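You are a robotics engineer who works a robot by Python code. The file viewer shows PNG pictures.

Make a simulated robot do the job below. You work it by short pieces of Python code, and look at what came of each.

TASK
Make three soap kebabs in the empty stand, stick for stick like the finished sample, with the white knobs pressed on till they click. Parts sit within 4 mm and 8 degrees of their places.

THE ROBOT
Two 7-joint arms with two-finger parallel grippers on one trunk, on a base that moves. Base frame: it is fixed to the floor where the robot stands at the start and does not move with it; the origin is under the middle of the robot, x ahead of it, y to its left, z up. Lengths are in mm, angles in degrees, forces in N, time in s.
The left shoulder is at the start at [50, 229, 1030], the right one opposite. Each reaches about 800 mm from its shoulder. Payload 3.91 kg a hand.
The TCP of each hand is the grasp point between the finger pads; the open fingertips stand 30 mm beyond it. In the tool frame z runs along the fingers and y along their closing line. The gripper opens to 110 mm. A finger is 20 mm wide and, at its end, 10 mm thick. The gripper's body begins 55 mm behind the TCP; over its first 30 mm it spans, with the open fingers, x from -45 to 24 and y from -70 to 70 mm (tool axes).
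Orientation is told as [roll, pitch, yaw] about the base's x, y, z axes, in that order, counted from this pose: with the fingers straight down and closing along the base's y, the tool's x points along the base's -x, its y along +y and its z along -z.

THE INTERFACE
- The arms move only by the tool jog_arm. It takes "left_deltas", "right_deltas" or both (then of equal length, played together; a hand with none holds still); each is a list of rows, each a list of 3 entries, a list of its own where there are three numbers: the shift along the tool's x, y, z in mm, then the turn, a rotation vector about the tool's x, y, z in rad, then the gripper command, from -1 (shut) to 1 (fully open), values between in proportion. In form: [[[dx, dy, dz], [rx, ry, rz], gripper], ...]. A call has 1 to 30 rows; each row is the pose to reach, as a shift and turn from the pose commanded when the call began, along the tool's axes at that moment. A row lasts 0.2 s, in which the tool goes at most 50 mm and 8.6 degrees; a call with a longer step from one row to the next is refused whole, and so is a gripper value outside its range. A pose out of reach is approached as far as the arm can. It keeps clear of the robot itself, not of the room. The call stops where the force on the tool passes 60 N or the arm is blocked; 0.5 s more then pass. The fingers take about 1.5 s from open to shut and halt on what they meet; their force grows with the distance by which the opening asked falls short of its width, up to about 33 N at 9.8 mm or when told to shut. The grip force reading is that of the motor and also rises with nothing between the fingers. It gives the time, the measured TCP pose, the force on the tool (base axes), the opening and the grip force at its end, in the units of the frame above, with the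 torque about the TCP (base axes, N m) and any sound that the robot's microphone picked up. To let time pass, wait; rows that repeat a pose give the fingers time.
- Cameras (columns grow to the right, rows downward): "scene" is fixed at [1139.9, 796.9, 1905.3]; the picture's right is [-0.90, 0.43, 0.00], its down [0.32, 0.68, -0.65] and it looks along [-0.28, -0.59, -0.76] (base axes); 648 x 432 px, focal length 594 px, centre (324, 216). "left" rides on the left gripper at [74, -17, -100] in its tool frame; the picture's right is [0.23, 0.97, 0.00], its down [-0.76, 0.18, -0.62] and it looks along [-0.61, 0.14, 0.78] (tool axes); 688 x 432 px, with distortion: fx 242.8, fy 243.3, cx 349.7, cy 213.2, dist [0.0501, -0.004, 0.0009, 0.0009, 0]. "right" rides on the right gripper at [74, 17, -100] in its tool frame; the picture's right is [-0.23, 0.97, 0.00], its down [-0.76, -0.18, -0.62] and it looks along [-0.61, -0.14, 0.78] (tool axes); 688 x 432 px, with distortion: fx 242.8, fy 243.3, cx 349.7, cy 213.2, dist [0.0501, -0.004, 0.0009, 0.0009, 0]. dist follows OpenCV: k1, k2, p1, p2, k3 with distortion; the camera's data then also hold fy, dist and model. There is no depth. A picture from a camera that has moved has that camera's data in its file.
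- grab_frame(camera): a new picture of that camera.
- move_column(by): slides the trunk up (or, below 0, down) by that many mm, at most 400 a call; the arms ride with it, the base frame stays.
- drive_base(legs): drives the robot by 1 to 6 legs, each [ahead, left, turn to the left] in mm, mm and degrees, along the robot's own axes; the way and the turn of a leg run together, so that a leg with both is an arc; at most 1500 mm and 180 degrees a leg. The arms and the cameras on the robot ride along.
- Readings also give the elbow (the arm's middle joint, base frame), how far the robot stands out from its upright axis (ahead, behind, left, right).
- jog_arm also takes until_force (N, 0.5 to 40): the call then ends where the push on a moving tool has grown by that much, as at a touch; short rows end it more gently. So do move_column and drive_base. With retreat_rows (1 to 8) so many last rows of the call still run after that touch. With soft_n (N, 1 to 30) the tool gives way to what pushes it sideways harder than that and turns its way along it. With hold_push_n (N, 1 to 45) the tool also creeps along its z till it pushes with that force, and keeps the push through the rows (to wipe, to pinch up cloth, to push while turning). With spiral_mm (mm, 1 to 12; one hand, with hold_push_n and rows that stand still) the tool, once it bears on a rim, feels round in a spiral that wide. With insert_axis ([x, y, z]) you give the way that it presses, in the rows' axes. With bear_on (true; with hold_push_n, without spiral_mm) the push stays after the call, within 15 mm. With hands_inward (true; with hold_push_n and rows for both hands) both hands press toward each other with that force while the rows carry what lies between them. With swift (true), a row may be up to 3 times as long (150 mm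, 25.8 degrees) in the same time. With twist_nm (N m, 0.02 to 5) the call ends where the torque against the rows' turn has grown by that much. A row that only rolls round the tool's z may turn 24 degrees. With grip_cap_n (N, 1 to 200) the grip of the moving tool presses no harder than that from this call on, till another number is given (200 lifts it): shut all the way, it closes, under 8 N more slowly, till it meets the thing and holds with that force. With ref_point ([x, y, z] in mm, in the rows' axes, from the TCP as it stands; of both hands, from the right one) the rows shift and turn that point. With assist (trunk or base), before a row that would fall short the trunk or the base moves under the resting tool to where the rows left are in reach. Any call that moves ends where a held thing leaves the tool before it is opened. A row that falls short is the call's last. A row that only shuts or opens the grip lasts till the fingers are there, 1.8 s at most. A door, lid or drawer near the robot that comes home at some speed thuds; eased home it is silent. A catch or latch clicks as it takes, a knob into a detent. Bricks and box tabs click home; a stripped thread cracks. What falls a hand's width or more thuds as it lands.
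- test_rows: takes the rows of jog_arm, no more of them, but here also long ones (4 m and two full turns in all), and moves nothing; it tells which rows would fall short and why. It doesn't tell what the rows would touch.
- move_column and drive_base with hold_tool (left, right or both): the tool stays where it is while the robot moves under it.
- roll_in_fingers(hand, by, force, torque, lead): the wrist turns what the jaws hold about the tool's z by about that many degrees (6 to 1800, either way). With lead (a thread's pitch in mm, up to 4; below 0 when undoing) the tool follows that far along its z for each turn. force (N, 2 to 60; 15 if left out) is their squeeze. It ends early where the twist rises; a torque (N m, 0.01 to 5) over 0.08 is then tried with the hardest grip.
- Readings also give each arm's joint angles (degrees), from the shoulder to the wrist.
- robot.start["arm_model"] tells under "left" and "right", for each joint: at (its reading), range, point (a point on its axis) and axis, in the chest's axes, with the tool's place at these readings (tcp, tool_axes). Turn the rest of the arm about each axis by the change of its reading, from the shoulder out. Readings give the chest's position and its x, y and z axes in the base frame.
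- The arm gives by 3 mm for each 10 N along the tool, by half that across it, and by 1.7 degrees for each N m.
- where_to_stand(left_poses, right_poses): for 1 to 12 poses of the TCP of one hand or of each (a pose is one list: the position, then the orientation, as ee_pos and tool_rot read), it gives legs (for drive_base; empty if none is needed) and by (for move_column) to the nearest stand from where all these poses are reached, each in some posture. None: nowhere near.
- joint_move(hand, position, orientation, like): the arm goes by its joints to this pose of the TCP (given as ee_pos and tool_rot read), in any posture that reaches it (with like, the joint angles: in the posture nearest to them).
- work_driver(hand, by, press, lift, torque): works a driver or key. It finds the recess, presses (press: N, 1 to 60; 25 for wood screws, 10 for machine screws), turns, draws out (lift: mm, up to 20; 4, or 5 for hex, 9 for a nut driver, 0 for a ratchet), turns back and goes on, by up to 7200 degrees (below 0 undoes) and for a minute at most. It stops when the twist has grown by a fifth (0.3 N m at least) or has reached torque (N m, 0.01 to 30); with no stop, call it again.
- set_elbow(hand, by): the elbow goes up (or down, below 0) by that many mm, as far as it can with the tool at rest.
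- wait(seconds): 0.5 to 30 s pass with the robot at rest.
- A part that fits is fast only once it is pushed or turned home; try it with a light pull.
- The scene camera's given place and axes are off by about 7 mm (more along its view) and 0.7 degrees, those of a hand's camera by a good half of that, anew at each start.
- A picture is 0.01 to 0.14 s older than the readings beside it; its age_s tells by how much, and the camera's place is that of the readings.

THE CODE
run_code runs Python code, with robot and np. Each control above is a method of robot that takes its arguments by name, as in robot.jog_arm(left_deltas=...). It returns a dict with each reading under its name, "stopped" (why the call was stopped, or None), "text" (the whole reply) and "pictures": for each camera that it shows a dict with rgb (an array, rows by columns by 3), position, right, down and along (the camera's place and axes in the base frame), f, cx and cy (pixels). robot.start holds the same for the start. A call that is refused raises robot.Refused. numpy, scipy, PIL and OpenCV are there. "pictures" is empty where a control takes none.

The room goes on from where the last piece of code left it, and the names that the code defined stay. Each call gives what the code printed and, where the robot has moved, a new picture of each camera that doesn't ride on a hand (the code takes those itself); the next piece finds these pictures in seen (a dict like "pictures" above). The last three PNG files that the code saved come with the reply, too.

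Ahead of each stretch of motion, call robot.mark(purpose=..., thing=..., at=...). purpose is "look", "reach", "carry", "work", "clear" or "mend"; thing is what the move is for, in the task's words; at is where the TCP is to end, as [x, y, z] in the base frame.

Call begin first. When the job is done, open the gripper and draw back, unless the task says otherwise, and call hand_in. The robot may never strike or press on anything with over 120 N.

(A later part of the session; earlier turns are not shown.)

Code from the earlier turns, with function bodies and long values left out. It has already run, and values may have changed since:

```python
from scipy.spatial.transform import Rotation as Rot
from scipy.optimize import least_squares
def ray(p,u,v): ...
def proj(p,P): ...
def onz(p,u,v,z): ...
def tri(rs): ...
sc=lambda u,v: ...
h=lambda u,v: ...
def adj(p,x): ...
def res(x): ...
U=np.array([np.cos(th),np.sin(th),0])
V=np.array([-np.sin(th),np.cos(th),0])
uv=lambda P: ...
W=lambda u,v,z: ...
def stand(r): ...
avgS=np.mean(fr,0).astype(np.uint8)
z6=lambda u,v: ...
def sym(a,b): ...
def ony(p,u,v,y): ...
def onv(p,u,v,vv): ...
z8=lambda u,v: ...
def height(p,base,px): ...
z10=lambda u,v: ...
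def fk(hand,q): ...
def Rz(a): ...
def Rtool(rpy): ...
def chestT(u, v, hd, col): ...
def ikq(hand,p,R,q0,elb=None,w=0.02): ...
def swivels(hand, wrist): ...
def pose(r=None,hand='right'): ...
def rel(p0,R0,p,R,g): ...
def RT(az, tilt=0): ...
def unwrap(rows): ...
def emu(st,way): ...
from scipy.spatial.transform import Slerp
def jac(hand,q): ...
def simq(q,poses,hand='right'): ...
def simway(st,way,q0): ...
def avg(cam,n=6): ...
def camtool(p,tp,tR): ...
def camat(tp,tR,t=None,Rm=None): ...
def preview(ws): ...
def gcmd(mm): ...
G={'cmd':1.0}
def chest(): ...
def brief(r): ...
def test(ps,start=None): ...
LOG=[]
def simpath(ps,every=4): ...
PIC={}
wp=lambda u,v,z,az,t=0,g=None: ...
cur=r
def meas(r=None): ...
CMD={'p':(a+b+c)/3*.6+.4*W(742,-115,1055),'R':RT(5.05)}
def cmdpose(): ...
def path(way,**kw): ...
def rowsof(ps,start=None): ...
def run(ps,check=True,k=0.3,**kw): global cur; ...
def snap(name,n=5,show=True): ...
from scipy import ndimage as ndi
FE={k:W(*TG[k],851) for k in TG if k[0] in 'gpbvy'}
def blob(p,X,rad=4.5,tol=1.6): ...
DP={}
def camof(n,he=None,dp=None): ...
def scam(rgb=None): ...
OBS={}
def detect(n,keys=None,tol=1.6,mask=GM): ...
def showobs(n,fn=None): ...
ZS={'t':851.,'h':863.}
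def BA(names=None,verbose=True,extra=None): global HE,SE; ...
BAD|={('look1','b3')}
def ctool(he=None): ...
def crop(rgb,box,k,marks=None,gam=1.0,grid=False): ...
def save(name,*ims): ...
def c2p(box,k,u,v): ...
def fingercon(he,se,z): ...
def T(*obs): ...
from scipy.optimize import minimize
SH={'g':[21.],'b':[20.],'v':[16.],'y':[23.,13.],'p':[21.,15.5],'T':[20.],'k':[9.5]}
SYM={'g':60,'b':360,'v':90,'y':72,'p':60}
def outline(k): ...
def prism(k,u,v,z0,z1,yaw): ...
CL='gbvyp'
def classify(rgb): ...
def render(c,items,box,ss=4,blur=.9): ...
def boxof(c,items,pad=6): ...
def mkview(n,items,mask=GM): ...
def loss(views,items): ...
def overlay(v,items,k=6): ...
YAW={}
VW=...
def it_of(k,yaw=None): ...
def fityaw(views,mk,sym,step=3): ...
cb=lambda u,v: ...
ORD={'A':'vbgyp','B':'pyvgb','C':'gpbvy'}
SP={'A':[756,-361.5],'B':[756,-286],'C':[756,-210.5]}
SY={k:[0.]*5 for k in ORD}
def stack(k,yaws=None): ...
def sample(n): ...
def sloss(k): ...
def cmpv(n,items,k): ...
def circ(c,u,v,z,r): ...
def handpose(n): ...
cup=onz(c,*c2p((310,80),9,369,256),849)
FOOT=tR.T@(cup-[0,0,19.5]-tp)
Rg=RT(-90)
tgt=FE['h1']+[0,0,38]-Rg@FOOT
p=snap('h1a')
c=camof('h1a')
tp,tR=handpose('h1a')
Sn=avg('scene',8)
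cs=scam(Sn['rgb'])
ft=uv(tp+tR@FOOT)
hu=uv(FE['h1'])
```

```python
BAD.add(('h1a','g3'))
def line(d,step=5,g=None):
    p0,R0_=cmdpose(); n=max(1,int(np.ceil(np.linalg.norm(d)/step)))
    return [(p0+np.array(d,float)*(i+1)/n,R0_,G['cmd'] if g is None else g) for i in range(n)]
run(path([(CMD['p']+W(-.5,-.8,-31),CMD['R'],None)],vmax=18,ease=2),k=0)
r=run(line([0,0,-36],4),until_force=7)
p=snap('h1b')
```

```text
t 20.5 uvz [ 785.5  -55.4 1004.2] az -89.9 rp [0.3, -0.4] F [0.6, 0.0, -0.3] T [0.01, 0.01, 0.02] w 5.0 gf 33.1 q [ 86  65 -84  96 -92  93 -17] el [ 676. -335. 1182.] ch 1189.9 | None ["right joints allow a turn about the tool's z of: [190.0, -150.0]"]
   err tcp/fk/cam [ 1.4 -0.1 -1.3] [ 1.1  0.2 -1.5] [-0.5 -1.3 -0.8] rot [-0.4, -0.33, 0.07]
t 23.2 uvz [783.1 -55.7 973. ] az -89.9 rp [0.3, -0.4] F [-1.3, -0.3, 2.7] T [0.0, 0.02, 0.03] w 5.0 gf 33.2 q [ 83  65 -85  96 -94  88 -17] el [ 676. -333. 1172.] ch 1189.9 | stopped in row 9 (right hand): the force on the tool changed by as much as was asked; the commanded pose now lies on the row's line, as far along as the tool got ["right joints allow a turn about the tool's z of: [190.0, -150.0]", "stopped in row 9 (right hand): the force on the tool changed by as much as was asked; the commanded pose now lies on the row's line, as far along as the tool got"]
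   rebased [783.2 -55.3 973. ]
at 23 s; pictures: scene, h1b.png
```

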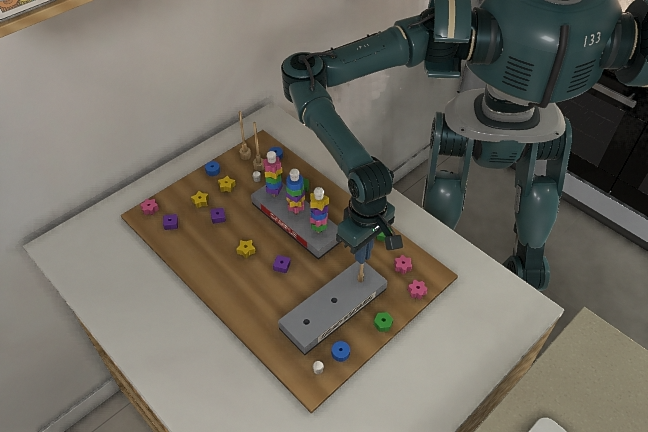

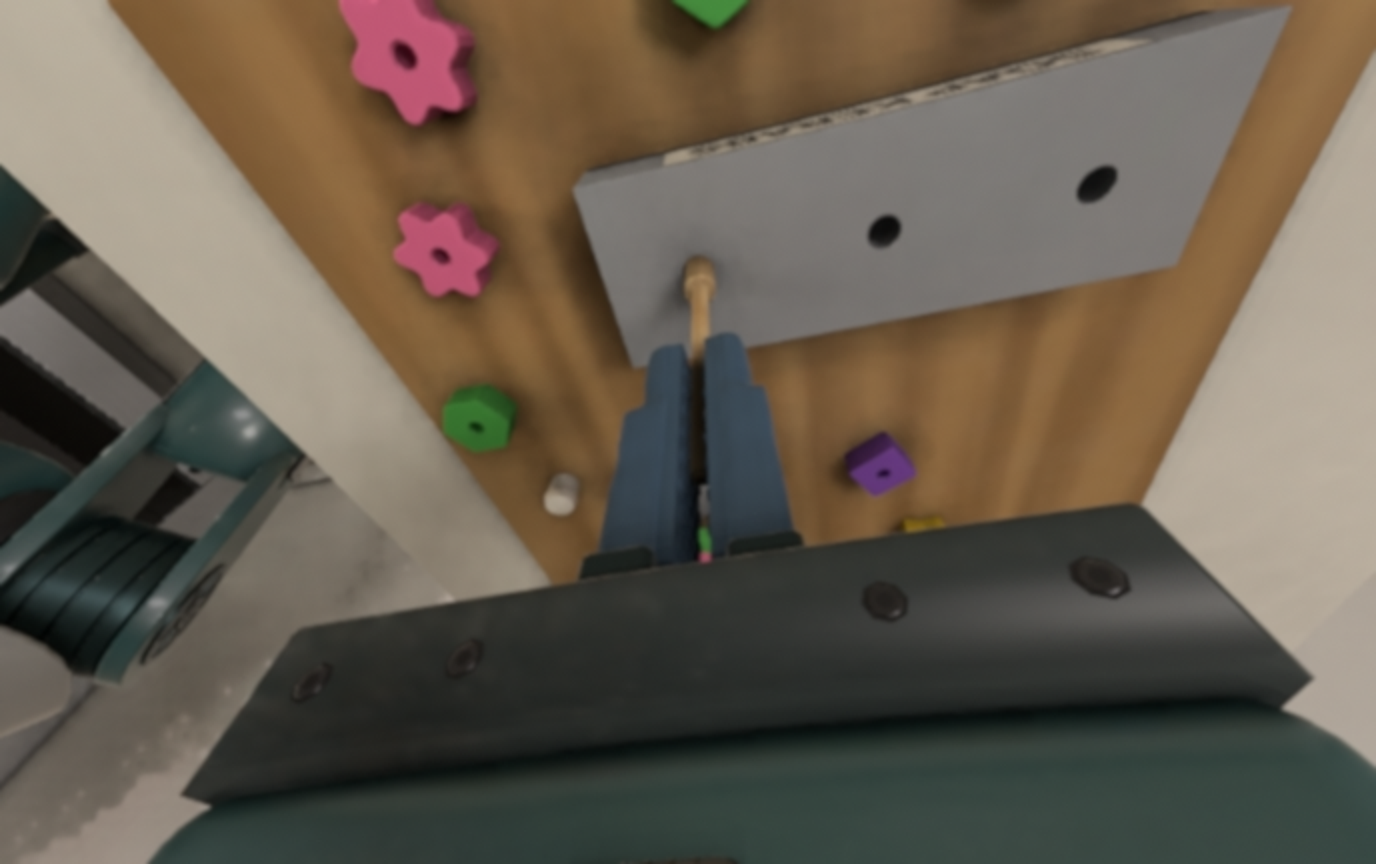

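```python
(pl,Rl,_),_,_=LOG[-1]
CMD['p']=np.r_[pl[:2],CMD['p'][2]]; CMD['R']=Rl.copy()
def run(ps,check=True,k=0.3,**kw):
    global cur
    if check:
        t=test(ps)
        if 'every row' not in t: raise RuntimeError(t)
    nch=int(np.ceil(len(ps)/30)); n=int(np.ceil(len(ps)/nch))
    for i in range(0,len(ps),n):
        seg=ps[i:i+n]; st=cmdpose()
        r=robot.jog_arm(right_deltas=rowsof(seg),**kw); cur=r; G['cmd']=seg[-1][2]; brief(r)
        a,b,c,Rm=meas(); m=(a+b+c)/3; CMD['m']=m; CMD['Rm']=Rm
        LOG.append((seg[-1],(a,b,c,Rm),{x_:y_ for x_,y_ in r.items() if x_!='pictures'}))
        if r['stopped'] and 'lies on the row' in r['stopped']:
            P=[st[0]]+[s_[0] for s_ in seg]; best=None
            for j in range(len(seg)):
                d=P[j+1]-P[j]; t=np.clip((m-P[j])@d/(d@d+1e-9),0,1); q=P[j]+t*d
                if best is None or np.linalg.norm(q-m)<best[0]: best=(np.linalg.norm(q-m),q,j)
            CMD['p'],CMD['R']=best[1],seg[best[2]][1].copy(); G['cmd']=seg[best[2]][2]; print('   on line',uv(best[1]),'meas',uv(m)); break
        elif r['stopped'] or kw.get('hold_push_n') or kw.get('soft_n'):
            CMD['p'],CMD['R']=m,Rm; print('   rebased',uv(m))
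            if r['stopped']: break
        else:
            CMD['p'],CMD['R']=seg[-1][0].copy(),seg[-1][1].copy()
            dr=Rot.from_matrix(Rm@CMD['R'].T).as_rotvec()
            print('   err',uv(m-CMD['p']),'rot',np.round(np.degrees(uv(dr)),2).tolist())
            CMD['p']=CMD['p']+k*(m-CMD['p']); CMD['R']=Rot.from_rotvec(dr*k).as_matrix()@CMD['R']
    return r
def brief(r):
    p,R=pose(r); az=np.degrees(np.arctan2(-R[:,0]@V,-R[:,0]@U))
    extra=[l for l in r['text'].split('\n') if not l.startswith(('time_s','left_','right_ee','right_tool','right_force:','right_ft','right_gr','right_joint','right_elbow','trunk','robot x','stands','chest','right joints allow','stopped'))]
    print('t',r['time_s'],'uvz',uv(p),'az %.1f'%az,'F',r['right_force'],'T',r['right_ft_torque'],'w',r['right_grip_width'],'gf',r['right_grasp_force'],'q',np.round(r['right_joint angles']).astype(int),'el',uv(np.array(r['right_elbow'])).round(0),'ch',r['chest position'][2],'|',(r['stopped'] or '')[:90],extra)
robot.mark(purpose='clear',thing='stick',at=list(map(float,np.r_[CMD['p'][:2],1030])))
G['cmd']=gcmd(24); ps=[(*cmdpose(),G['cmd'])]+path([(np.r_[CMD['p'][:2],1030],CMD['R'],gcmd(48))],vmax=25,ease=2)
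run(ps)
p=snap('h1c',show=False); Sn=avg('scene',8)
detect('h1b',keys=[k for k in FE if k not in('h1','g3')],mask=None); detect('h1c',keys=[k for k in FE if k not in('h1','g3')],mask=None); print(list(OBS['h1b']),list(OBS['h1c']))
BA(extra=fingercon)
c=camof('h1c'); cs=scam(Sn['rgb']); hu=uv(FE['h1'])
mk=lambda c:[circ(c,hu[0],hu[1],z,r_) for z,r_ in((866,6),(885,6),(988.5,3))]
save('a',crop(c['rgb'],(325,105,375,195),12,mk(c),.8),crop(cs['rgb'],(345,225,381,292),16,mk(cs),.8))
```

```text
t 24.9 uvz [ 783.6  -55.3 1028.6] az -89.9 F [-0.6, 0.2, 0.9] T [0.0, 0.0, -0.02] w 48.2 gf 0.0 q [ 88  65 -82  96 -91  96 -17] el [ 678. -335. 1185.] ch 1189.9 |  []
   err [ 0.   0.4 -1. ] rot [-0.3, -0.33, 0.07]
['g1', 'p2', 'v1', 'h2'] ['g1', 'p1', 'p2', 'h2', 'h3']
cost 283.3 HE [-0.16, -1.24, 7.5] [-0.39, -0.09, 0.6] sd [0.4, 0.27, 0.5] [0.05, 0.06, 0.08] z [848.5 866.7] [0.6 0.7]
R0 4 rms 0.09 {} (array([ 0.7,  0.8, -0.2]), [-0.02, 0.03, 0.0])
R1 4 rms 0.07 {} (array([ 0.5,  0.5, -0.8]), [0.01, 0.05, -0.05])
R2 12 rms 0.12 {} (array([ 0.5, -0.3, -0.1]), [0.03, -0.04, -0.02])
look1 11 rms 0.11 {} (array([ 0.1, -0.5,  0. ]), [-0.03, -0.06, -0.04])
look2 5 rms 0.10 {} (array([0.3, 0.2, 0.2]), [0.03, -0.03, 0.07])
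s3a 8 rms 0.08 {} (array([ 0.1, -0.3,  0.2]), [-0.03, -0.07, -0.05])
s3b 7 rms 0.10 {} (array([ 0.2, -0.4,  0.7]), [-0.0, -0.09, -0.1])
s3c 8 rms 0.10 {} (array([-0.5, -0.3,  0.2]), [-0.04, 0.02, 0.08])
h1a 8 rms 0.18 {} (array([ 0.8, -1.1, -0.4]), [0.01, -0.08, -0.08])
h1b 4 rms 5.12 {'g1': [-4.3, -0.2], 'p2': [-6.9, 0.1], 'v1': [8.1, -2.1], 'h2': [-6.5, -5.6]} (array([-2.6,  3.9, -0.5]), [0.21, 0.33, 0.13])
h1c 5 rms 0.16 {} (array([ 0.9, -1.2,  0. ]), [-0.06, -0.11, -0.03])
S 16 rms 0.09 {}
at 25 s; pictures: scene, a.png
```

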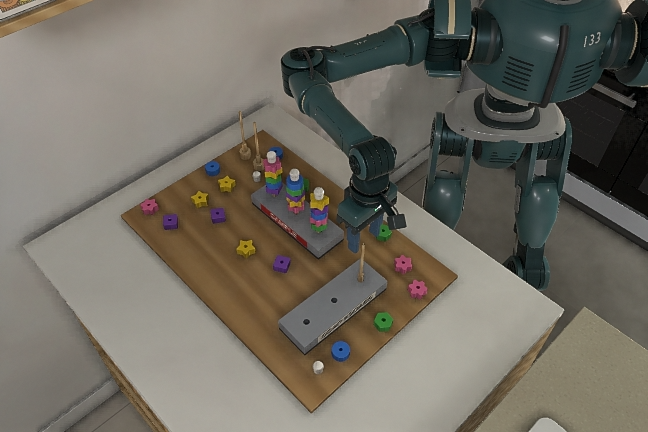

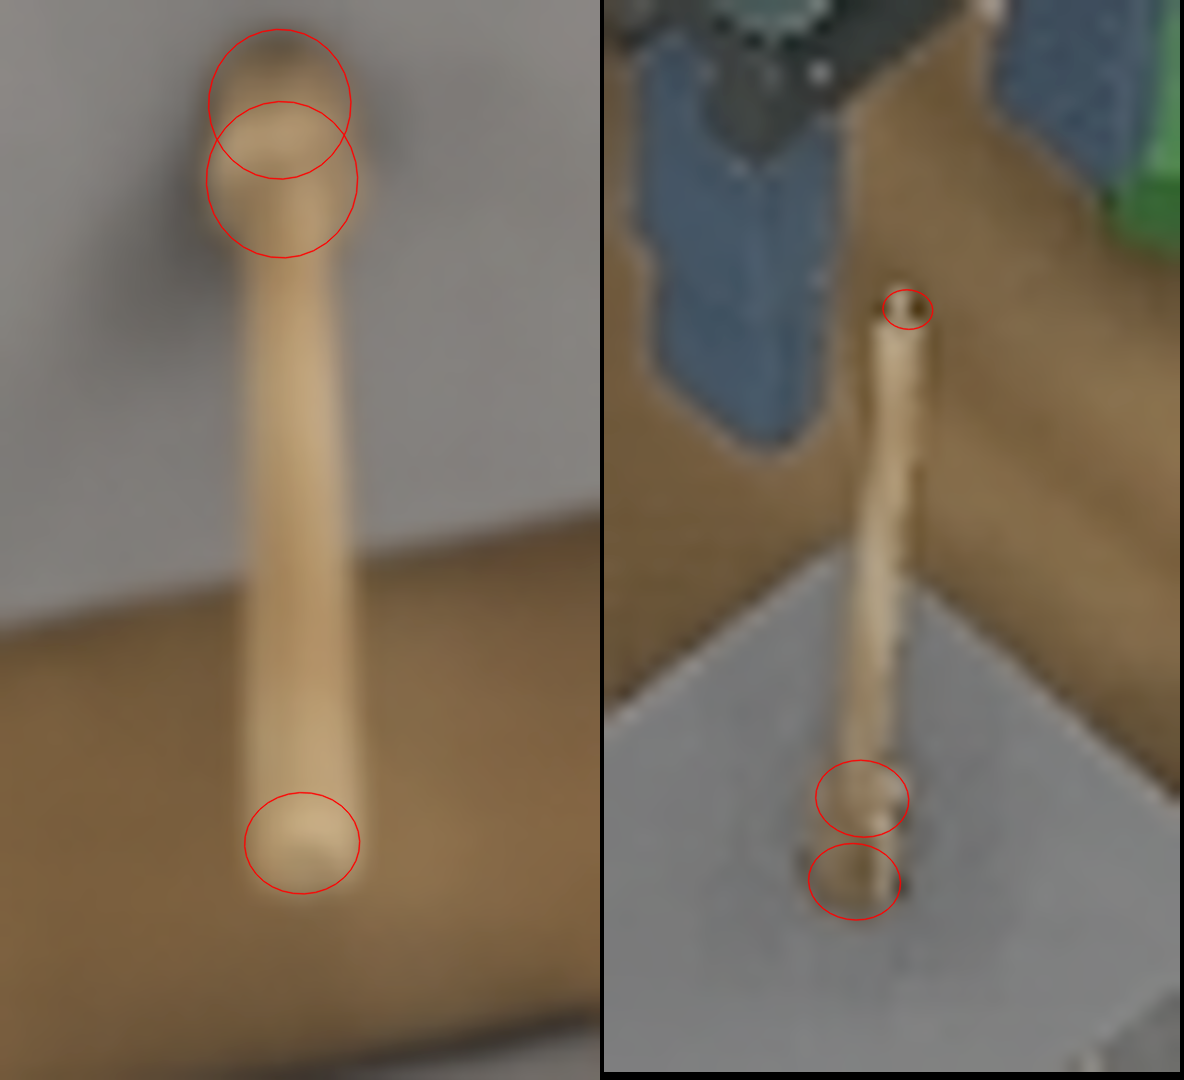

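```python
_,(a,b,c,Rm),_=LOG[-2]; PIC['h1b']['tcp']=(a+b+c)/3; PIC['h1b']['R']=Rm; DP.pop('h1b')
BAD|={('h1b',k) for k in FE}; BA(extra=fingercon,verbose=False); BAD-={('h1b',k) for k in FE}
detect('h1b',keys=[k for k in FE if k not in('h1','g3')],mask=None); BA(extra=fingercon)
def sil(c,base,tip,top=45):
    # silhouette sample points and normals of the stick's upper part
    ax=(tip-base)/np.linalg.norm(tip-base); vw=tip-c['position']; s_=np.cross(ax,vw); s_/=np.linalg.norm(s_); f=np.cross(s_,ax)
    if f@vw<0: f=-f
    P=[];Q=[]
    for t in np.linspace(4,top,14):
        for sg in(1,-1): P.append(tip-ax*t+s_*sg*3); Q.append(tip-ax*t+s_*sg*3.1)
    for a in np.radians(np.linspace(-65,65,14)):
        d=f*np.cos(a)+s_*np.sin(a); P.append(tip-ax*1.0+d*2.9); Q.append(tip-ax*1.0+d*3.0)
    p_=proj(c,P); n=proj(c,Q)-p_
    return p_,n/np.linalg.norm(n,axis=1,keepdims=True)
def edgescore(img,p_,n,w=1.0):
    g=np.stack([ndi.map_coordinates(img[...,i],(p_+n*w)[:,::-1].T,order=1)-ndi.map_coordinates(img[...,i],(p_-n*w)[:,::-1].T,order=1) for i in range(3)],1)
    return np.sqrt(np.linalg.norm(g,axis=1))
def findtip(c,hk,z=988.5,rng=4,top=30):
    img=c['rgb'].astype(float); base=FE[hk]-[0,0,12]; h0=uv(FE[hk]); best=None
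    def sc_(u,v): return edgescore(img,*sil(c,base,W(u,v,z),top)).sum()
    g=[(sc_(h0[0]+a,h0[1]+b),a,b) for a in np.arange(-rng,rng+.1,.5) for b in np.arange(-rng,rng+.1,.5)]; _,a,b=max(g)
    o=minimize(lambda x_:-sc_(*x_),[h0[0]+a,h0[1]+b],method='Nelder-Mead',options=dict(initial_simplex=np.array([[0,0],[.3,0],[0,.3]])+[h0[0]+a,h0[1]+b],xatol=.02,fatol=.01))
    return W(*o.x,z)
c=camof('h1c'); cs=scam(Sn['rgb'])
for z in(987,989,991,993): print(z,uv(findtip(c,'h1',z)),uv(findtip(cs,'h1',z,top=60)))
print(uv(FE['h1']),ZS)
```

```text
cost 31.8 HE [-0.1, -1.16, 7.42] [-0.43, -0.07, 0.42] sd [0.39, 0.27, 0.5] [0.05, 0.06, 0.07] z [848.1 866.1] [0.6 0.7]
R0 4 rms 0.08 {} (array([ 0.1,  0.1, -0.1]), [-0.1, 0.01, -0.01])
R1 4 rms 0.06 {} (array([ 0. ,  0. , -0.5]), [-0.07, 0.04, -0.05])
R2 12 rms 0.11 {} (array([-0. , -0. ,  0.1]), [-0.01, -0.02, -0.0])
look1 11 rms 0.11 {} (array([-0.4, -0.1,  0. ]), [-0.04, -0.05, 0.0])
look2 5 rms 0.12 {} (array([0.1, 0.2, 0.1]), [0.02, -0.01, 0.07])
s3a 8 rms 0.08 {} (array([0.2, 0. , 0. ]), [-0.01, -0.06, -0.02])
s3b 7 rms 0.09 {} (array([ 0.3, -0.1,  0.4]), [0.01, -0.08, -0.07])
s3c 8 rms 0.10 {} (array([-0.4, -0.1,  0. ]), [-0.02, 0.04, 0.1])
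h1a 8 rms 0.11 {} (array([-0.1, -0.1, -0.4]), [0.03, 0.02, -0.06])
h1b 6 rms 0.11 {} (array([ 0.3,  0.4, -0.2]), [0.07, -0.01, -0.04])
h1c 5 rms 0.12 {} (array([ 0. , -0.3, -0.1]), [-0.02, -0.0, -0.0])
S 16 rms 0.10 {} 
987 [783.5 -57.1 987. ] [787.3 -53.5 987. ]
989 [783.8 -55.9 989. ] [788.6 -52.5 989. ]
991 [784.1 -54.7 991. ] [789.8 -51.6 991. ]
993 [784.4 -53.6 993. ] [785.9 -55.1 993. ]
[783.7 -55.4 866.1] {'t': np.float64(848.0750452799964), 'h': np.float64(866.1351275063838)}
at 25 s; pictures: none, as the robot has not moved
```

```python
def outl(k,n=72):
    a,r=outline(k); P=np.stack([r*np.cos(a),r*np.sin(a)],1); P=np.vstack([P,P[:1]]); s_=np.r_[0,np.cumsum(np.linalg.norm(np.diff(P,axis=0),axis=1))]
    t=(np.arange(n)+.5)/n*s_[-1]; f=lambda t:np.stack([np.interp(t,s_,P[:,0]),np.interp(t,s_,P[:,1])],1)
    Q=f(t); d=f(t+.01)-f(t-.01); d/=np.linalg.norm(d,axis=1,keepdims=True); return Q,d
def topscore(c,img,k,u,v,z,yaw,mask=None):
    Q,d=outl(k,60); a=np.radians(yaw); Rr=np.array([[np.cos(a),-np.sin(a)],[np.sin(a),np.cos(a)]]); Q=Q@Rr.T+[u,v]; d=d@Rr.T
    f=lambda Q:proj(c,Q[:,:1]*U+Q[:,1:]*V+[0,0,z]); p_=f(Q); t=f(Q+d*.1)-p_; t/=np.linalg.norm(t,axis=1,keepdims=True); n=np.stack([t[:,1],-t[:,0]],1)
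    ok=(p_[:,0]>2)&(p_[:,1]>2)&(p_[:,0]<img.shape[1]-3)&(p_[:,1]<img.shape[0]-3)
    e=edgescore(img,p_,n,.7)**1.5
    if mask is not None: ok&=ndi.map_coordinates(mask,p_[:,::-1].T,order=0)==0
    return (e*ok).sum()
def nm(f,x0,st,**o):
    x0=np.array(x0,float); return minimize(f,x0,method='Nelder-Mead',options=dict(initial_simplex=np.vstack([x0,x0+np.diag(st)]),xatol=.02,fatol=.01,**o))
IMG={}
def img(n):
    if n not in IMG: IMG[n]=(avgS if n=='S' else PIC[n]['rgb']).astype(float)
    return IMG[n]
cam=lambda n:scam() if n=='S' else camof(n)
SH.update(y=[21.5,14.],g=[20.],v=[15.],b=[17.5],p=[20.5,15.])
def seenin(k): return [n for n in OBS if k in OBS[n] and (n,k) not in BAD and n not in('R0','R1','S')]
for rep in range(2):
    for k in VW:
        if k[0]=='b': continue
        ns=seenin(k); u,v,z=uv(FE[k]); cs_=[cam(n) for n in ns]
        o=nm(lambda x_:-sum(topscore(c,img(n),k[0],u,v,z,x_[0]) for c,n in zip(cs_,ns)),[YAW[k]],[2]); YAW[k]=float(o.x[0])
        if rep: print(k,round(YAW[k],1),{n:round(float(nm(lambda x_:-topscore(cam(n),img(n),k[0],u,v,z,x_[0]),[YAW[k]],[2]).x[0]),1) for n in ns+(['S'] if k!='g3' else [])})
    for cl in CL:
        L=[(cam(n),img(n),k) for k in VW if k[0]==cl for n in seenin(k) if n!='R2']
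        def f(x_): SH[cl]=list(x_); return -sum(topscore(c,im,cl,*uv(FE[k]),YAW.get(k,0)) for c,im,k in L)
        SH[cl]=list(nm(f,SH[cl],[.5]*len(SH[cl])).x)
print({k:np.round(v,1).tolist() for k,v in SH.items()})
```

```text
g1 58.9 {'R2': 60.0, 'h1a': 57.3, 'h1b': 58.2, 'h1c': 56.5, 'S': 56.7}
g2 21.2 {'R2': 22.6, 'look1': 21.2, 'S': 22.0}
g3 48.9 {'look1': 49.8, 'look2': 47.4, 's3a': 49.3, 's3b': 48.8, 's3c': 49.5}
p1 47.3 {'R2': 47.3, 'h1a': 47.3, 'h1b': 47.4, 'h1c': 47.3, 'S': 47.9}
p2 3.0 {'R2': 3.4, 'look1': 3.4, 'h1a': 3.0, 'h1b': 3.0, 'h1c': 3.1, 'S': 2.7}
p3 14.9 {'s3a': 15.1, 's3b': 14.7, 's3c': 14.9, 'S': 16.2}
v1 30.5 {'R2': 28.7, 'look1': 30.9, 'h1a': 29.4, 'h1b': 29.9, 'S': 30.6}
v2 59.0 {'R2': 58.1, 'look1': 57.6, 'look2': 61.7, 's3a': 59.0, 's3b': 59.0, 's3c': 59.2, 'S': 57.8}
v3 54.1 {'R2': 52.7, 'look1': 54.0, 's3a': 54.1, 's3c': 54.1, 'S': 54.6}
y1 49.5 {'R2': 49.6, 'h1a': 49.3, 'S': 48.4}
y2 25.6 {'look1': 26.8, 's3a': 25.6, 's3b': 25.6, 's3c': 25.4, 'S': 24.6}
y3 9.3 {'look2': 8.6, 's3a': 9.3, 's3b': 9.4, 's3c': 9.3, 'S': 8.7}
{'g': [19.9], 'b': [18.0], 'v': [15.3], 'y': [22.1, 14.5], 'p': [20.3, 14.6], 'T': [15.6], 'k': [9.5]}
at 25 s; pictures: none, as the robot has not moved
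```

```python
ZB=ZS['t']-18
def boxpts(x,y,z,s_=8):
    g=[np.linspace(a,b,max(2,int((b-a)/s_)+2)) for a,b in(x,y,z)]; P=np.array(np.meshgrid(*g)).reshape(3,-1).T
    m=np.zeros(len(P),bool)
    for i,(a,b) in enumerate((x,y,z)): m|=(P[:,i]==a)|(P[:,i]==b)
    return P[m]
def sph(c,r,n=80):
    i=np.arange(n)+.5; z=1-2*i/n; a=np.pi*(1+5**.5)*i; return np.array(c)+r*np.stack([np.sqrt(1-z*z)*np.cos(a),np.sqrt(1-z*z)*np.sin(a),z],1)
BODY=np.vstack([boxpts((-24,24),(-54,54),(-112,-55)),boxpts((-46,-24),(-22,22),(-118,-62)),sph((82,17,-106),27),sph((50,8,-122),14,30)]+[sph((0,0,z),40) for z in(-135,-165,-195)])
def handpts(w,held=0):
    F=[boxpts((-10,10),(w/2,w/2+10),(8,30),5),boxpts((-10,10),(w/2,w/2+16),(-45,8)),boxpts((-14,14),(w/2-2,w/2+17),(-55,-45))]
    F=np.vstack(F); return np.vstack([F,F*[1,-1,1]])
OB={f'S{k}':(*SP[k],23,998) for k in 'ABC'}
OB.update(s1=(701,-541.5,4,979),s2=(701,-487,4,979),c1=(701,-542,15,850),c2=(701,-487,15,850),c3=(700.5,-431.6,15,850))
KN={'k1':W(659.5,-190,850),'k2':W(975,15,850),'k3':W(732.5,-458.6,850)}
OB.update({k:(*uv(v)[:2],10,851) for k,v in KN.items()})
OB.update({k:(*uv(FE[k])[:2],22,849) for k in FE if k[0]!='h'})
OB['h1']=(*uv(FE['h1'])[:2],4,990)
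BX={'stand':(747,972,-102,-15,867),'sstand':(716,796,-400,-174,867),'board':(500,1300,-700,300,ZB)}
def dist(P,skip=(),rad=0):
    best=(1e9,'')
    for k,(u,v,r,z) in OB.items():
        if k in skip: continue
        dr=np.hypot(P[:,0]-u,P[:,1]-v)-r; dz=P[:,2]-z
        d=(np.hypot(np.maximum(dr,0),np.maximum(dz,0))+np.minimum(np.maximum(dr,dz),0)).min()-rad
        if d<best[0]: best=(d,k)
    for k,(u0,u1,v0,v1,z) in BX.items():
        if k in skip: continue
        D=np.stack([np.maximum(u0-P[:,0],P[:,0]-u1),np.maximum(v0-P[:,1],P[:,1]-v1),P[:,2]-z],1)
        d=(np.linalg.norm(np.maximum(D,0),axis=1)+np.minimum(D.max(1),0)).min()-rad
        if d<best[0]: best=(d,k)
    d=P[:,1].min()+666-rad
    if d<best[0]: best=(d,'wall')
    return round(float(best[0]),1),best[1]
UVM=np.stack([U,V,[0,0,1]])
def clear(ps,skip=(),held=None,arm=True,start=None):
    p0,R0_=start or cmdpose(); full=[]; g0=G['cmd']
    for p,R,g in ps:
        sl=Slerp([0,1],Rot.from_matrix([R0_,R]))
        for a in(.34,.67,1): full.append((p0+(p-p0)*a,sl(a).as_matrix(),max(g,g0)))
        p0,R0_,g0=p,R,g
    out={'body':(1e9,''),'fing':(1e9,'')}
    for p,R,g in full:
        w=(g+1)*55 if held is None else 40
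        out['body']=min(out['body'],dist((BODY@R.T+p)@UVM.T))
        out['fing']=min(out['fing'],dist((handpts(w)@R.T+p)@UVM.T,tuple(skip)+('board',)))
        if held is not None: out['held']=min(out.get('held',(1e9,'')),dist((held@R.T+p)@UVM.T,tuple(skip)+('board',)))
    if arm:
        out['arm']=(1e9,''); sp=simpath(ps)
        for q,P,e in sp:
            t=np.linspace(0,1,14)[:,None]; out['arm']=min(out['arm'],dist(np.vstack([P[3]+(P[5]-P[3])*t,P[1]+(P[3]-P[1])*t]),rad=50))
        out['q']=sp[-1][0].round().astype(int).tolist(); out['j2/j6']=(round(max(s_[0][1] for s_ in sp)),round(max(s_[0][5] for s_ in sp)))
    return out
ROT=np.degrees(np.arctan2(*(uv(FE['h1'])-uv(FE['h3']))[1::-1]))%360-np.degrees(np.arctan2(SP['C'][1]-SP['A'][1],SP['C'][0]-SP['A'][0])); print('rot',ROT)
TY={k:[(y+ROT)%SYM[c] for y,c in zip(SY[k],ORD[k])] for k in ORD}; print({k:np.round(v,1).tolist() for k,v in TY.items()})
GW={'g':34.6,'b':36,'v':31,'y':39,'p':36,'k':19}
ZP=ZB+33
def reach_path(k,az,z=None,tilt=0,zvia=None,vias=(),off=(0,0),op=14):
    X=(KN[k] if k[0]=='k' else FE[k]); R=RT(az,tilt); g=gcmd(GW[k[0]]+op)
    P=np.r_[X[:2],ZP if z is None else z]+R[:,1]*off[1]+RT(az)[:,0]*off[0]
    zv=zvia or 935
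    return path(list(vias)+[(np.r_[P[:2],zv],R,g),(P,R,g)])
ps=reach_path('g2',-98.8,vias=[wp(800,5,1005,-95)]); print(len(ps),clear(ps,('g2',)),test(ps))
```

```text
rot 87.88631783630736
{'A': [26.5, 87.9, 19.2, 12.8, 31.4], 'B': [18.5, 28.6, 9.0, 59.3, 87.9], 'C': [20.9, 6.4, 87.9, 67.9, 7.6]}
8 {'body': (44.8, 'h1'), 'fing': (18.2, 'h1'), 'arm': (33.5, 'h1'), 'q': [73, 44, -88, 70, -98, 77, -12], 'j2/j6': (63, 96)} every row is in reach
at 25 s; pictures: scene
```

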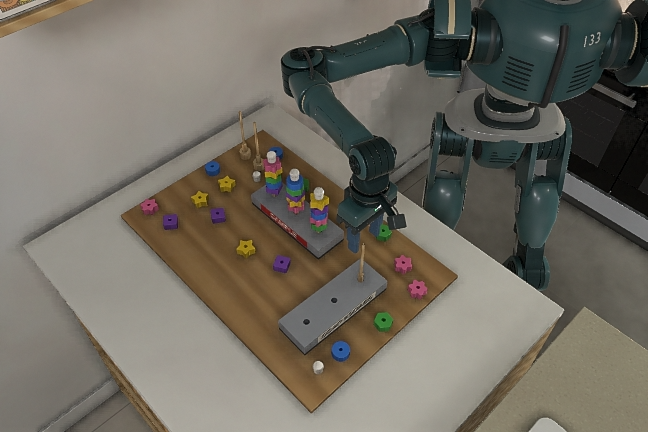

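```python
robot.mark(purpose='reach',thing='green soap',at=list(map(float,np.r_[FE['g2'][:2],ZP])))
run(reach_path('g2',-98.8,z=ZP+9,vias=[wp(800,5,1005,-95)]))
r=run(line(np.r_[FE['g2'][:2],ZP]-CMD['p'],4.5),until_force=5)
p=snap('g2a')
```

```text
t 26.8 uvz [812.6  37.5 871.5] az -98.7 F [-0.3, -0.1, -0.1] T [0.02, 0.05, -0.01] w 48.2 gf 0.1 q [ 73  44 -86  70 -99  79 -13] el [ 688. -228. 1125.] ch 1189.9 |  []
   err [ 1.6  1.1 -0.2] rot [-0.21, -0.07, 0.1]
t 27.6 uvz [812.   35.9 863.2] az -98.7 F [1.0, -0.5, -0.1] T [0.01, 0.0, 0.0] w 48.2 gf 0.1 q [ 73  44 -86  69 -99  78 -13] el [ 686. -226. 1122.] ch 1189.9 |  []
   err [0.4 0.1 0.5] rot [-0.15, -0.05, 0.07]
at 28 s; pictures: scene, g2a.png
```

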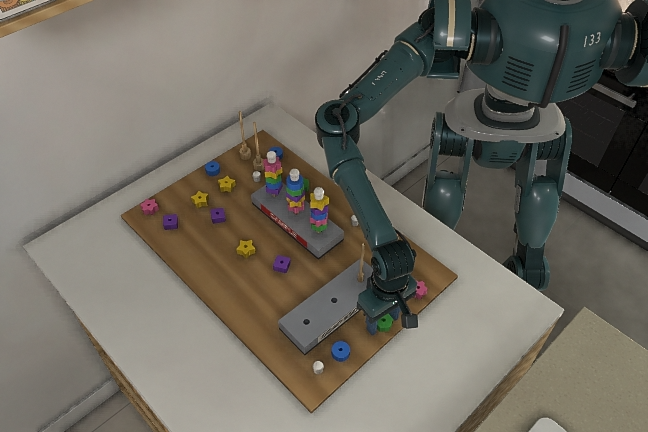

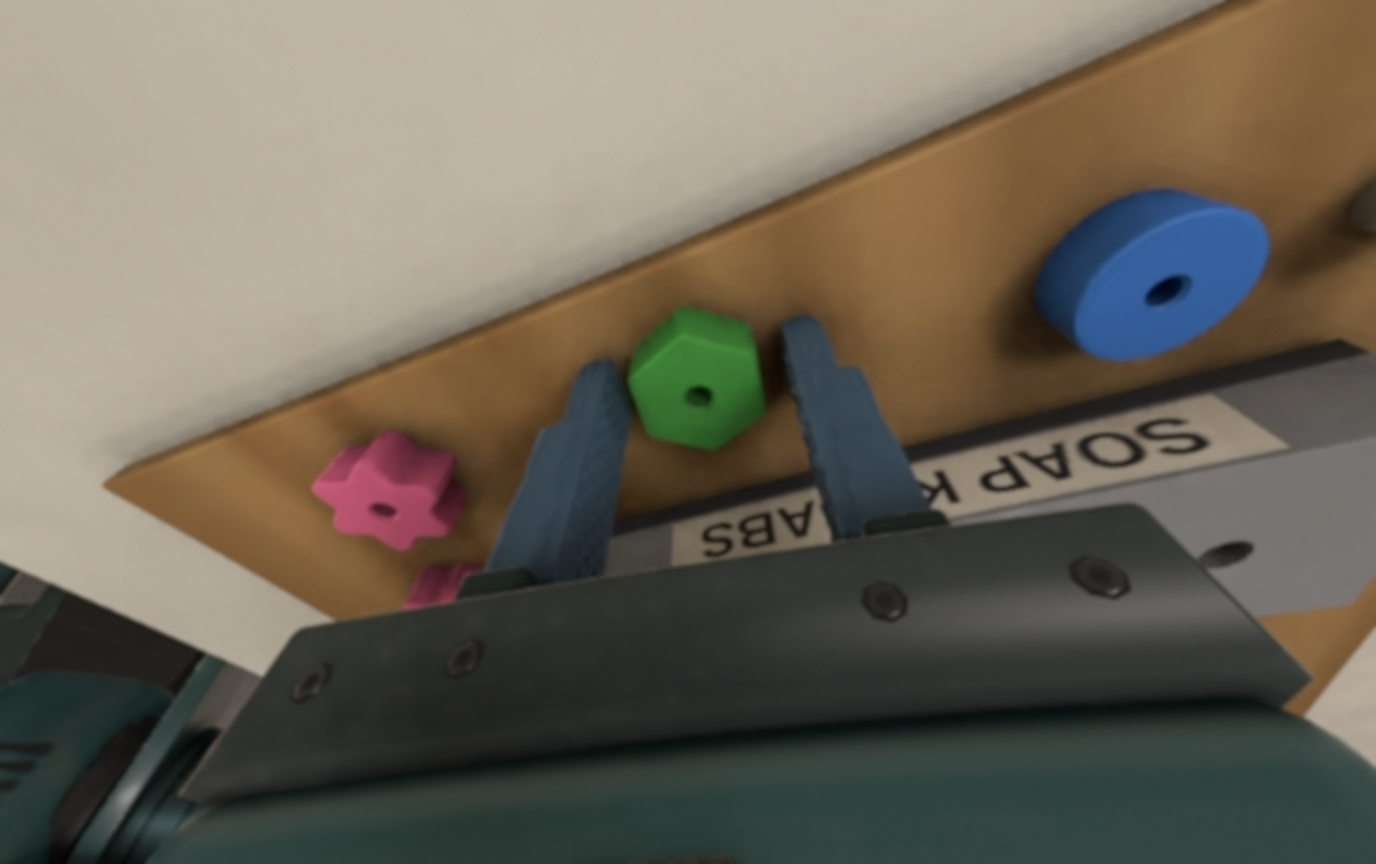

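```python
LIVE=set(FE)-{'h1'}
def locate(n,keys=None,mask=None,pri=1.0,verbose=True):
    """pose of the hand for picture n from fixed holes, with the readings as prior"""
    if keys is None: keys=[k for k in FE if k in LIVE]
    DP[n]=np.zeros(6); detect(n,keys=keys,tol=1.3,mask=mask); c=camof(n)
    for k in list(OBS[n]):
        o,d=ray(c,*OBS[n][k])
        if np.linalg.norm(np.cross(FE[k]-o,d))>2.5 or abs(d[2])<.5: del OBS[n][k]
    kk=list(OBS[n])
    if kk:
        def res(dp):
            e=(proj(camof(n,dp=dp),[FE[k] for k in kk])-[OBS[n][k] for k in kk]).ravel()/.25
            return np.r_[np.sign(e)*np.sqrt(4*(np.sqrt(1+e*e/2)-1)),dp[:3]/.5/pri,dp[3:]/np.radians(.08)/pri]
        o=least_squares(res,np.zeros(6),x_scale=[1,1,1,.005,.005,.005]); DP[n]=o.x
        e=proj(camof(n),[FE[k] for k in kk])-[OBS[n][k] for k in kk]
        if verbose: print('locate',n,{k:x_.round(1).tolist() for k,x_ in zip(kk,e)},'dp',uv(o.x[:3]),np.degrees(o.x[3:]).round(2).tolist())
    else: print('locate',n,'no features')
    return handpose(n)
def holescore(c,im,u,v,z,r_):
    a=np.linspace(0,2*np.pi,24,endpoint=False); d=np.stack([np.cos(a),np.sin(a)],1)
    f=lambda Q:proj(c,Q[:,:1]*U+Q[:,1:]*V+[0,0,z]); p_=f(d*r_+[u,v]); t=f(d*r_+[u,v]+np.stack([-d[:,1],d[:,0]],1)*.1)-p_; t/=np.linalg.norm(t,axis=1,keepdims=True)
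    return edgescore(im,p_,np.stack([t[:,1],-t[:,0]],1),.7).sum()
def fitheld(n,kind,X0,yaw0,show=True):
    c=camof(n); im=img(n); u,v,z=uv(X0)
    best=max((holescore(c,im,u+a,v+b,z,3.7),a,b) for a in np.arange(-3,3.1,.5) for b in np.arange(-3,3.1,.5))
    oh=nm(lambda x_:-holescore(c,im,x_[0],x_[1],z,x_[2]),[u+best[1],v+best[2],3.7],[.3,.3,.3])
    oo=nm(lambda x_:-topscore(c,im,kind,x_[0],x_[1],z,x_[2]),[*oh.x[:2],yaw0],[.3,.3,2])
    print('hole',oh.x.round(2).tolist(),'outline',oo.x.round(2).tolist(),'expected',uv(X0),round(yaw0,1))
    if show:
        B,T_=prism(kind,*oo.x[:2],z-18,z,oo.x[2]); q=proj(c,T_); m=proj(c,W(*oh.x[:2],z))[0].astype(int)
        save('a',crop(c['rgb'],(m[0]-55,m[1]-60,m[0]+55,m[1]+45),8,[np.vstack([q,q[:1]]),circ(c,*oh.x[:2],z,oh.x[2])],.8))
    return W(*(oh.x[:2]*.6+oo.x[:2]*.4),z),oo.x[2]
def azof(R): return np.degrees(np.arctan2(R[:,1]@V,R[:,1]@U))-90
tp,tR=locate('g2a'); X,yw=fitheld('g2a','g',FE['g2'],YAW['g2'])
print('in tool',tR.T@(X-tp))
HELD={'X':tR.T@(X-tp),'dy':yw-azof(tR)}; HELD['X'][1]=0
robot.mark(purpose='reach',thing='green soap',at=list(map(float,CMD['p'])))
run([(*cmdpose(),gcmd(GW['g']-7))]*2)
p=snap('g2b',show=False); LIVE.discard('g2'); tp,tR=locate('g2b'); X,yw=fitheld('g2b','g',FE['g2'],YAW['g2']); print('in tool',tR.T@(X-tp),yw-azof(tR))
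```

```text
locate g2a {'p2': [0.1, 0.0], 'g2': [-0.1, -0.1], 'b1': [0.0, 0.1]} dp [ 0.3 -0.4 -0.3] [0.0, -0.03, 0.01]
hole [811.02, 36.3, 3.42] outline [810.8, 36.12, 20.92] expected [811.1  36.3 848.1] 21.2
in tool [ 0.2 -1.  15.2]
t 28.6 uvz [812.2  35.6 863.1] az -98.7 F [-0.5, 0.8, -0.2] T [0.02, -0.01, -0.02] w 33.7 gf 21.6 q [ 72  44 -86  69 -99  78 -13] el [ 686. -226. 1122.] ch 1189.9 |  ['right_mean force: [-0.03, -0.04, -0.2]']
   err [ 0.5 -0.6 -0. ] rot [-0.1, -0.03, 0.05]
locate g2b {'p2': [0.0, -0.1], 'b1': [0.0, 0.0]} dp [ 0.5 -0.2 -0. ] [0.01, -0.04, -0.01]
hole [812.2, 36.23, 3.55] outline [811.81, 36.11, 21.04] expected [811.1  36.3 848.1] 21.2
in tool [ 0.7 -0.3 15.1] 119.75673609923206
at 29 s; pictures: scene, a.png
```

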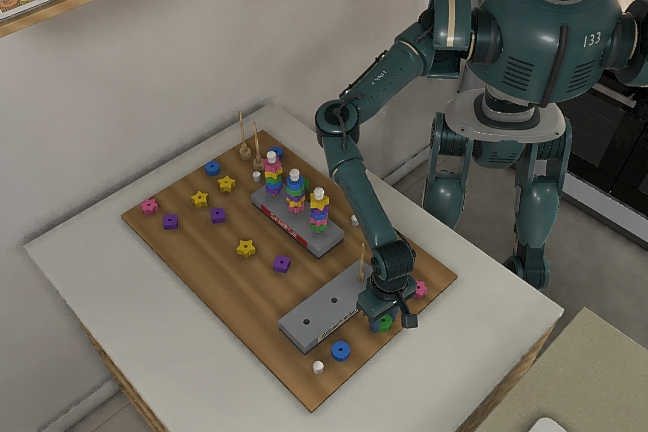

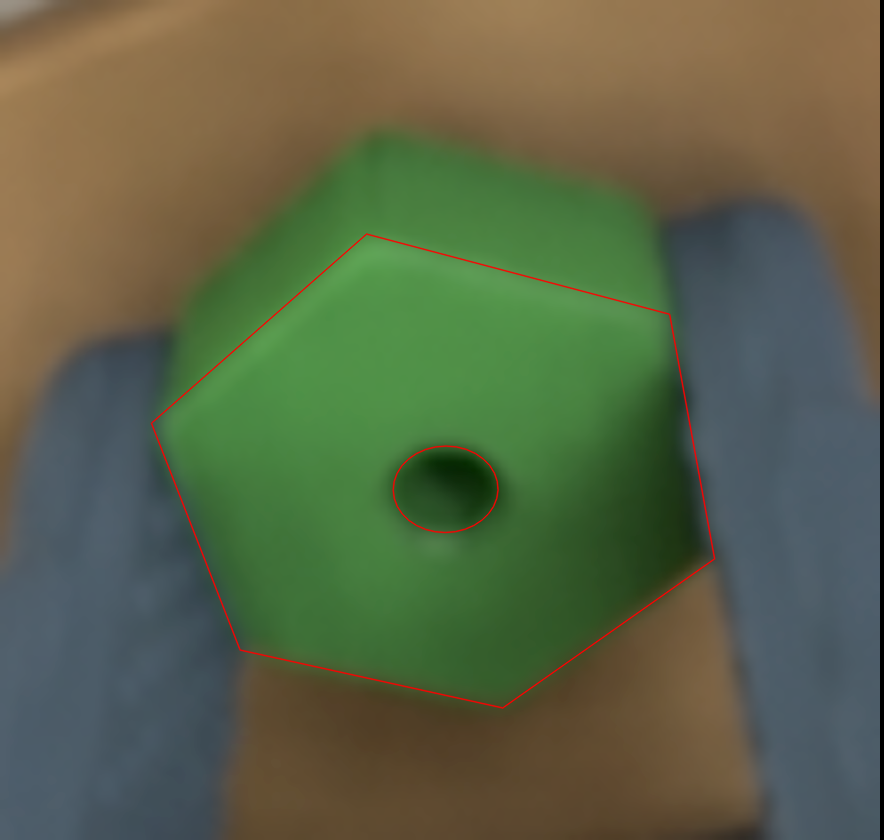

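```python
TIP={'h1':W(783.8,-55.7,989)}
def sethold(k,X,yw,tp,tR,tilt=0):
    up=tR.T@np.array([0,0,1.]); Xt=tR.T@(X-tp); kind=k[0]
    HELD.clear(); HELD.update(k=k,X=Xt,up=up,dy=yw-azof(tR),tilt=tilt)
    B,T_=prism(kind,*uv(X)[:2],X[2]-(21 if kind=='k' else 18),X[2],yw); HELD['pts']=(np.vstack([B,T_,(B+T_)/2])-tp)@tR
    OB.pop(k,None); LIVE.discard(k); print('held',Xt,'up',up.round(3).tolist(),'dy %.1f'%HELD['dy'])
def place_pose(hk,ty,az0,gap=6):
    sym=SYM.get(HELD['k'][0],360)
    az=az0 if sym==360 else az0+((ty-HELD['dy']-az0+sym/2)%sym-sym/2)
    R=RT(az,HELD['tilt']); th_=21 if HELD['k'][0]=='k' else 18
    return TIP[hk]+[0,0,gap+th_]-R@HELD['X'],R,az
sethold('g2',X,yw,tp,tR)
P,R,az=place_pose('h1',TY['C'][0],-99); print(uv(P),az)
robot.mark(purpose='carry',thing='green soap',at=list(map(float,np.r_[P[:2],938])))
ps=path([(np.r_[CMD['p'][:2],930],CMD['R'],None),wp(803,8,1020,az),(P+[0,0,1],R,None)]); print(len(ps),clear(ps,held=HELD['pts']))
run(ps)
def align(n,hk,show=True):
    snap(n,show=False); tp,tR=locate(n); k=HELD['k'][0]
    X,yw=fitheld(n,k,tp+tR@HELD['X'],HELD['dy']+azof(tR),show)
    bot=X-18*(tR@HELD['up']); e=uv(TIP[hk]-bot)
    print('tilt of soap',np.degrees(uv(tR@HELD['up'])[:2]).round(2).tolist(),'yaw %.1f'%(yw%SYM[k]),'tip - hole',e.round(2).tolist()); return e,yw
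e,yw=align('g2c','h1')
```

```text
held [ 0.7 -0.3 15.1] up [-0.003, 0.002, -1.0] dy 119.8
[ 784.   -56.5 1028.1] -98.88356362375288
8 {'body': (44.5, 'h1'), 'fing': (16.5, 'h1'), 'held': (5.0, 'h1'), 'arm': (43.2, 'h1'), 'q': [87, 66, -80, 96, -91, 97, -8], 'j2/j6': (66, 97)}
t 30.7 uvz [ 784.7  -58.  1030.6] az -99.2 F [0.2, -0.9, 0.3] T [0.0, -0.05, 0.01] w 33.7 gf 21.5 q [ 88  66 -81  96 -90  97  -8] el [ 674. -335. 1186.] ch 1187.9 |  []
   err [ 0.4 -1.2  1.1] rot [0.05, -0.31, -0.32]
locate g2c {'g1': [0.1, 0.1], 'p1': [0.1, 0.1], 'p2': [-0.0, -0.1], 'v1': [-0.2, 0.1], 'y1': [-0.1, 0.2], 'h2': [0.0, -0.0], 'h3': [-0.1, -0.1]} dp [-0.4  0.   0. ] [-0.04, 0.04, -0.04]
hole [784.04, -56.79, 3.53] outline [783.94, -56.68, 20.74] expected [ 783.9  -56.8 1015.2] 20.5
tilt of soap [-0.16, -0.25] yaw 20.7 tip - hole [-0.25, 0.97, -8.16]
at 31 s; pictures: scene, a.png
```

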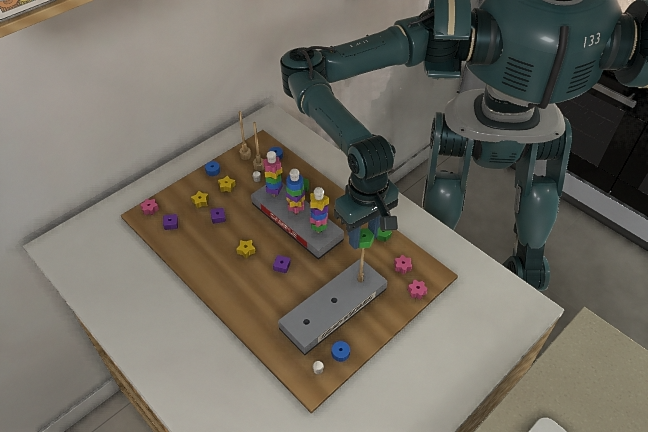

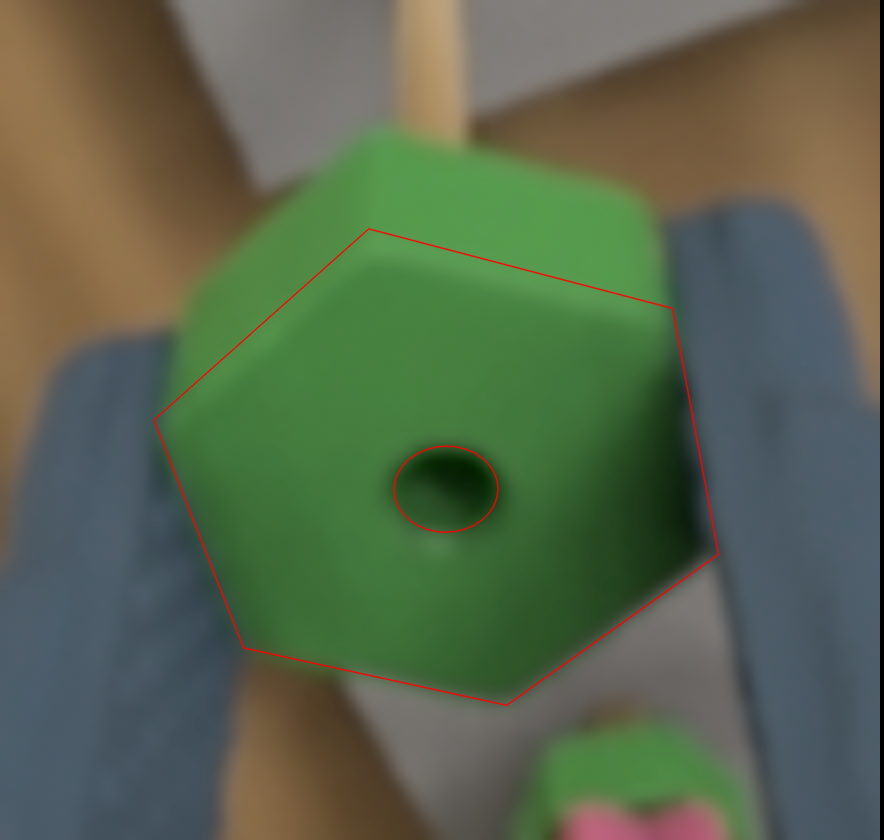

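```python
def thread(e,zend,hk,f=4):
    p0,R0_=cmdpose(); gap=-e[2]; c=W(e[0],e[1],0); zs=[]; z=0
    tot=CMD['m'][2]-zend
    lean=(TIP[hk]-(FE[hk]-[0,0,12])); lean=lean/lean[2]
    while z<tot-1e-6:
        z=min(tot,z+(2.5 if gap-5.5<z<gap+5 else 5)); zs.append(z)
    ps=[(p0+c+np.array([0,0,-z])-np.r_[lean[:2],0]*max(0,z-gap),R0_,G['cmd']) for z in zs]
    return run(ps,until_force=f,k=0)
r=thread(e,938.5,'h1')
p=snap('g2d')
```

```text
t 35.3 uvz [783.1 -55.8 936.4] az -99.2 F [0.7, -0.4, -0.3] T [0.02, -0.01, 0.0] w 33.7 gf 21.7 q [ 78  65 -86  95 -96  84  -8] el [ 676. -335. 1163.] ch 1191.3 |  []
   err [-0.1  0.1 -1.2] rot [0.04, -0.22, -0.22]
at 35 s; pictures: scene, g2d.png
```

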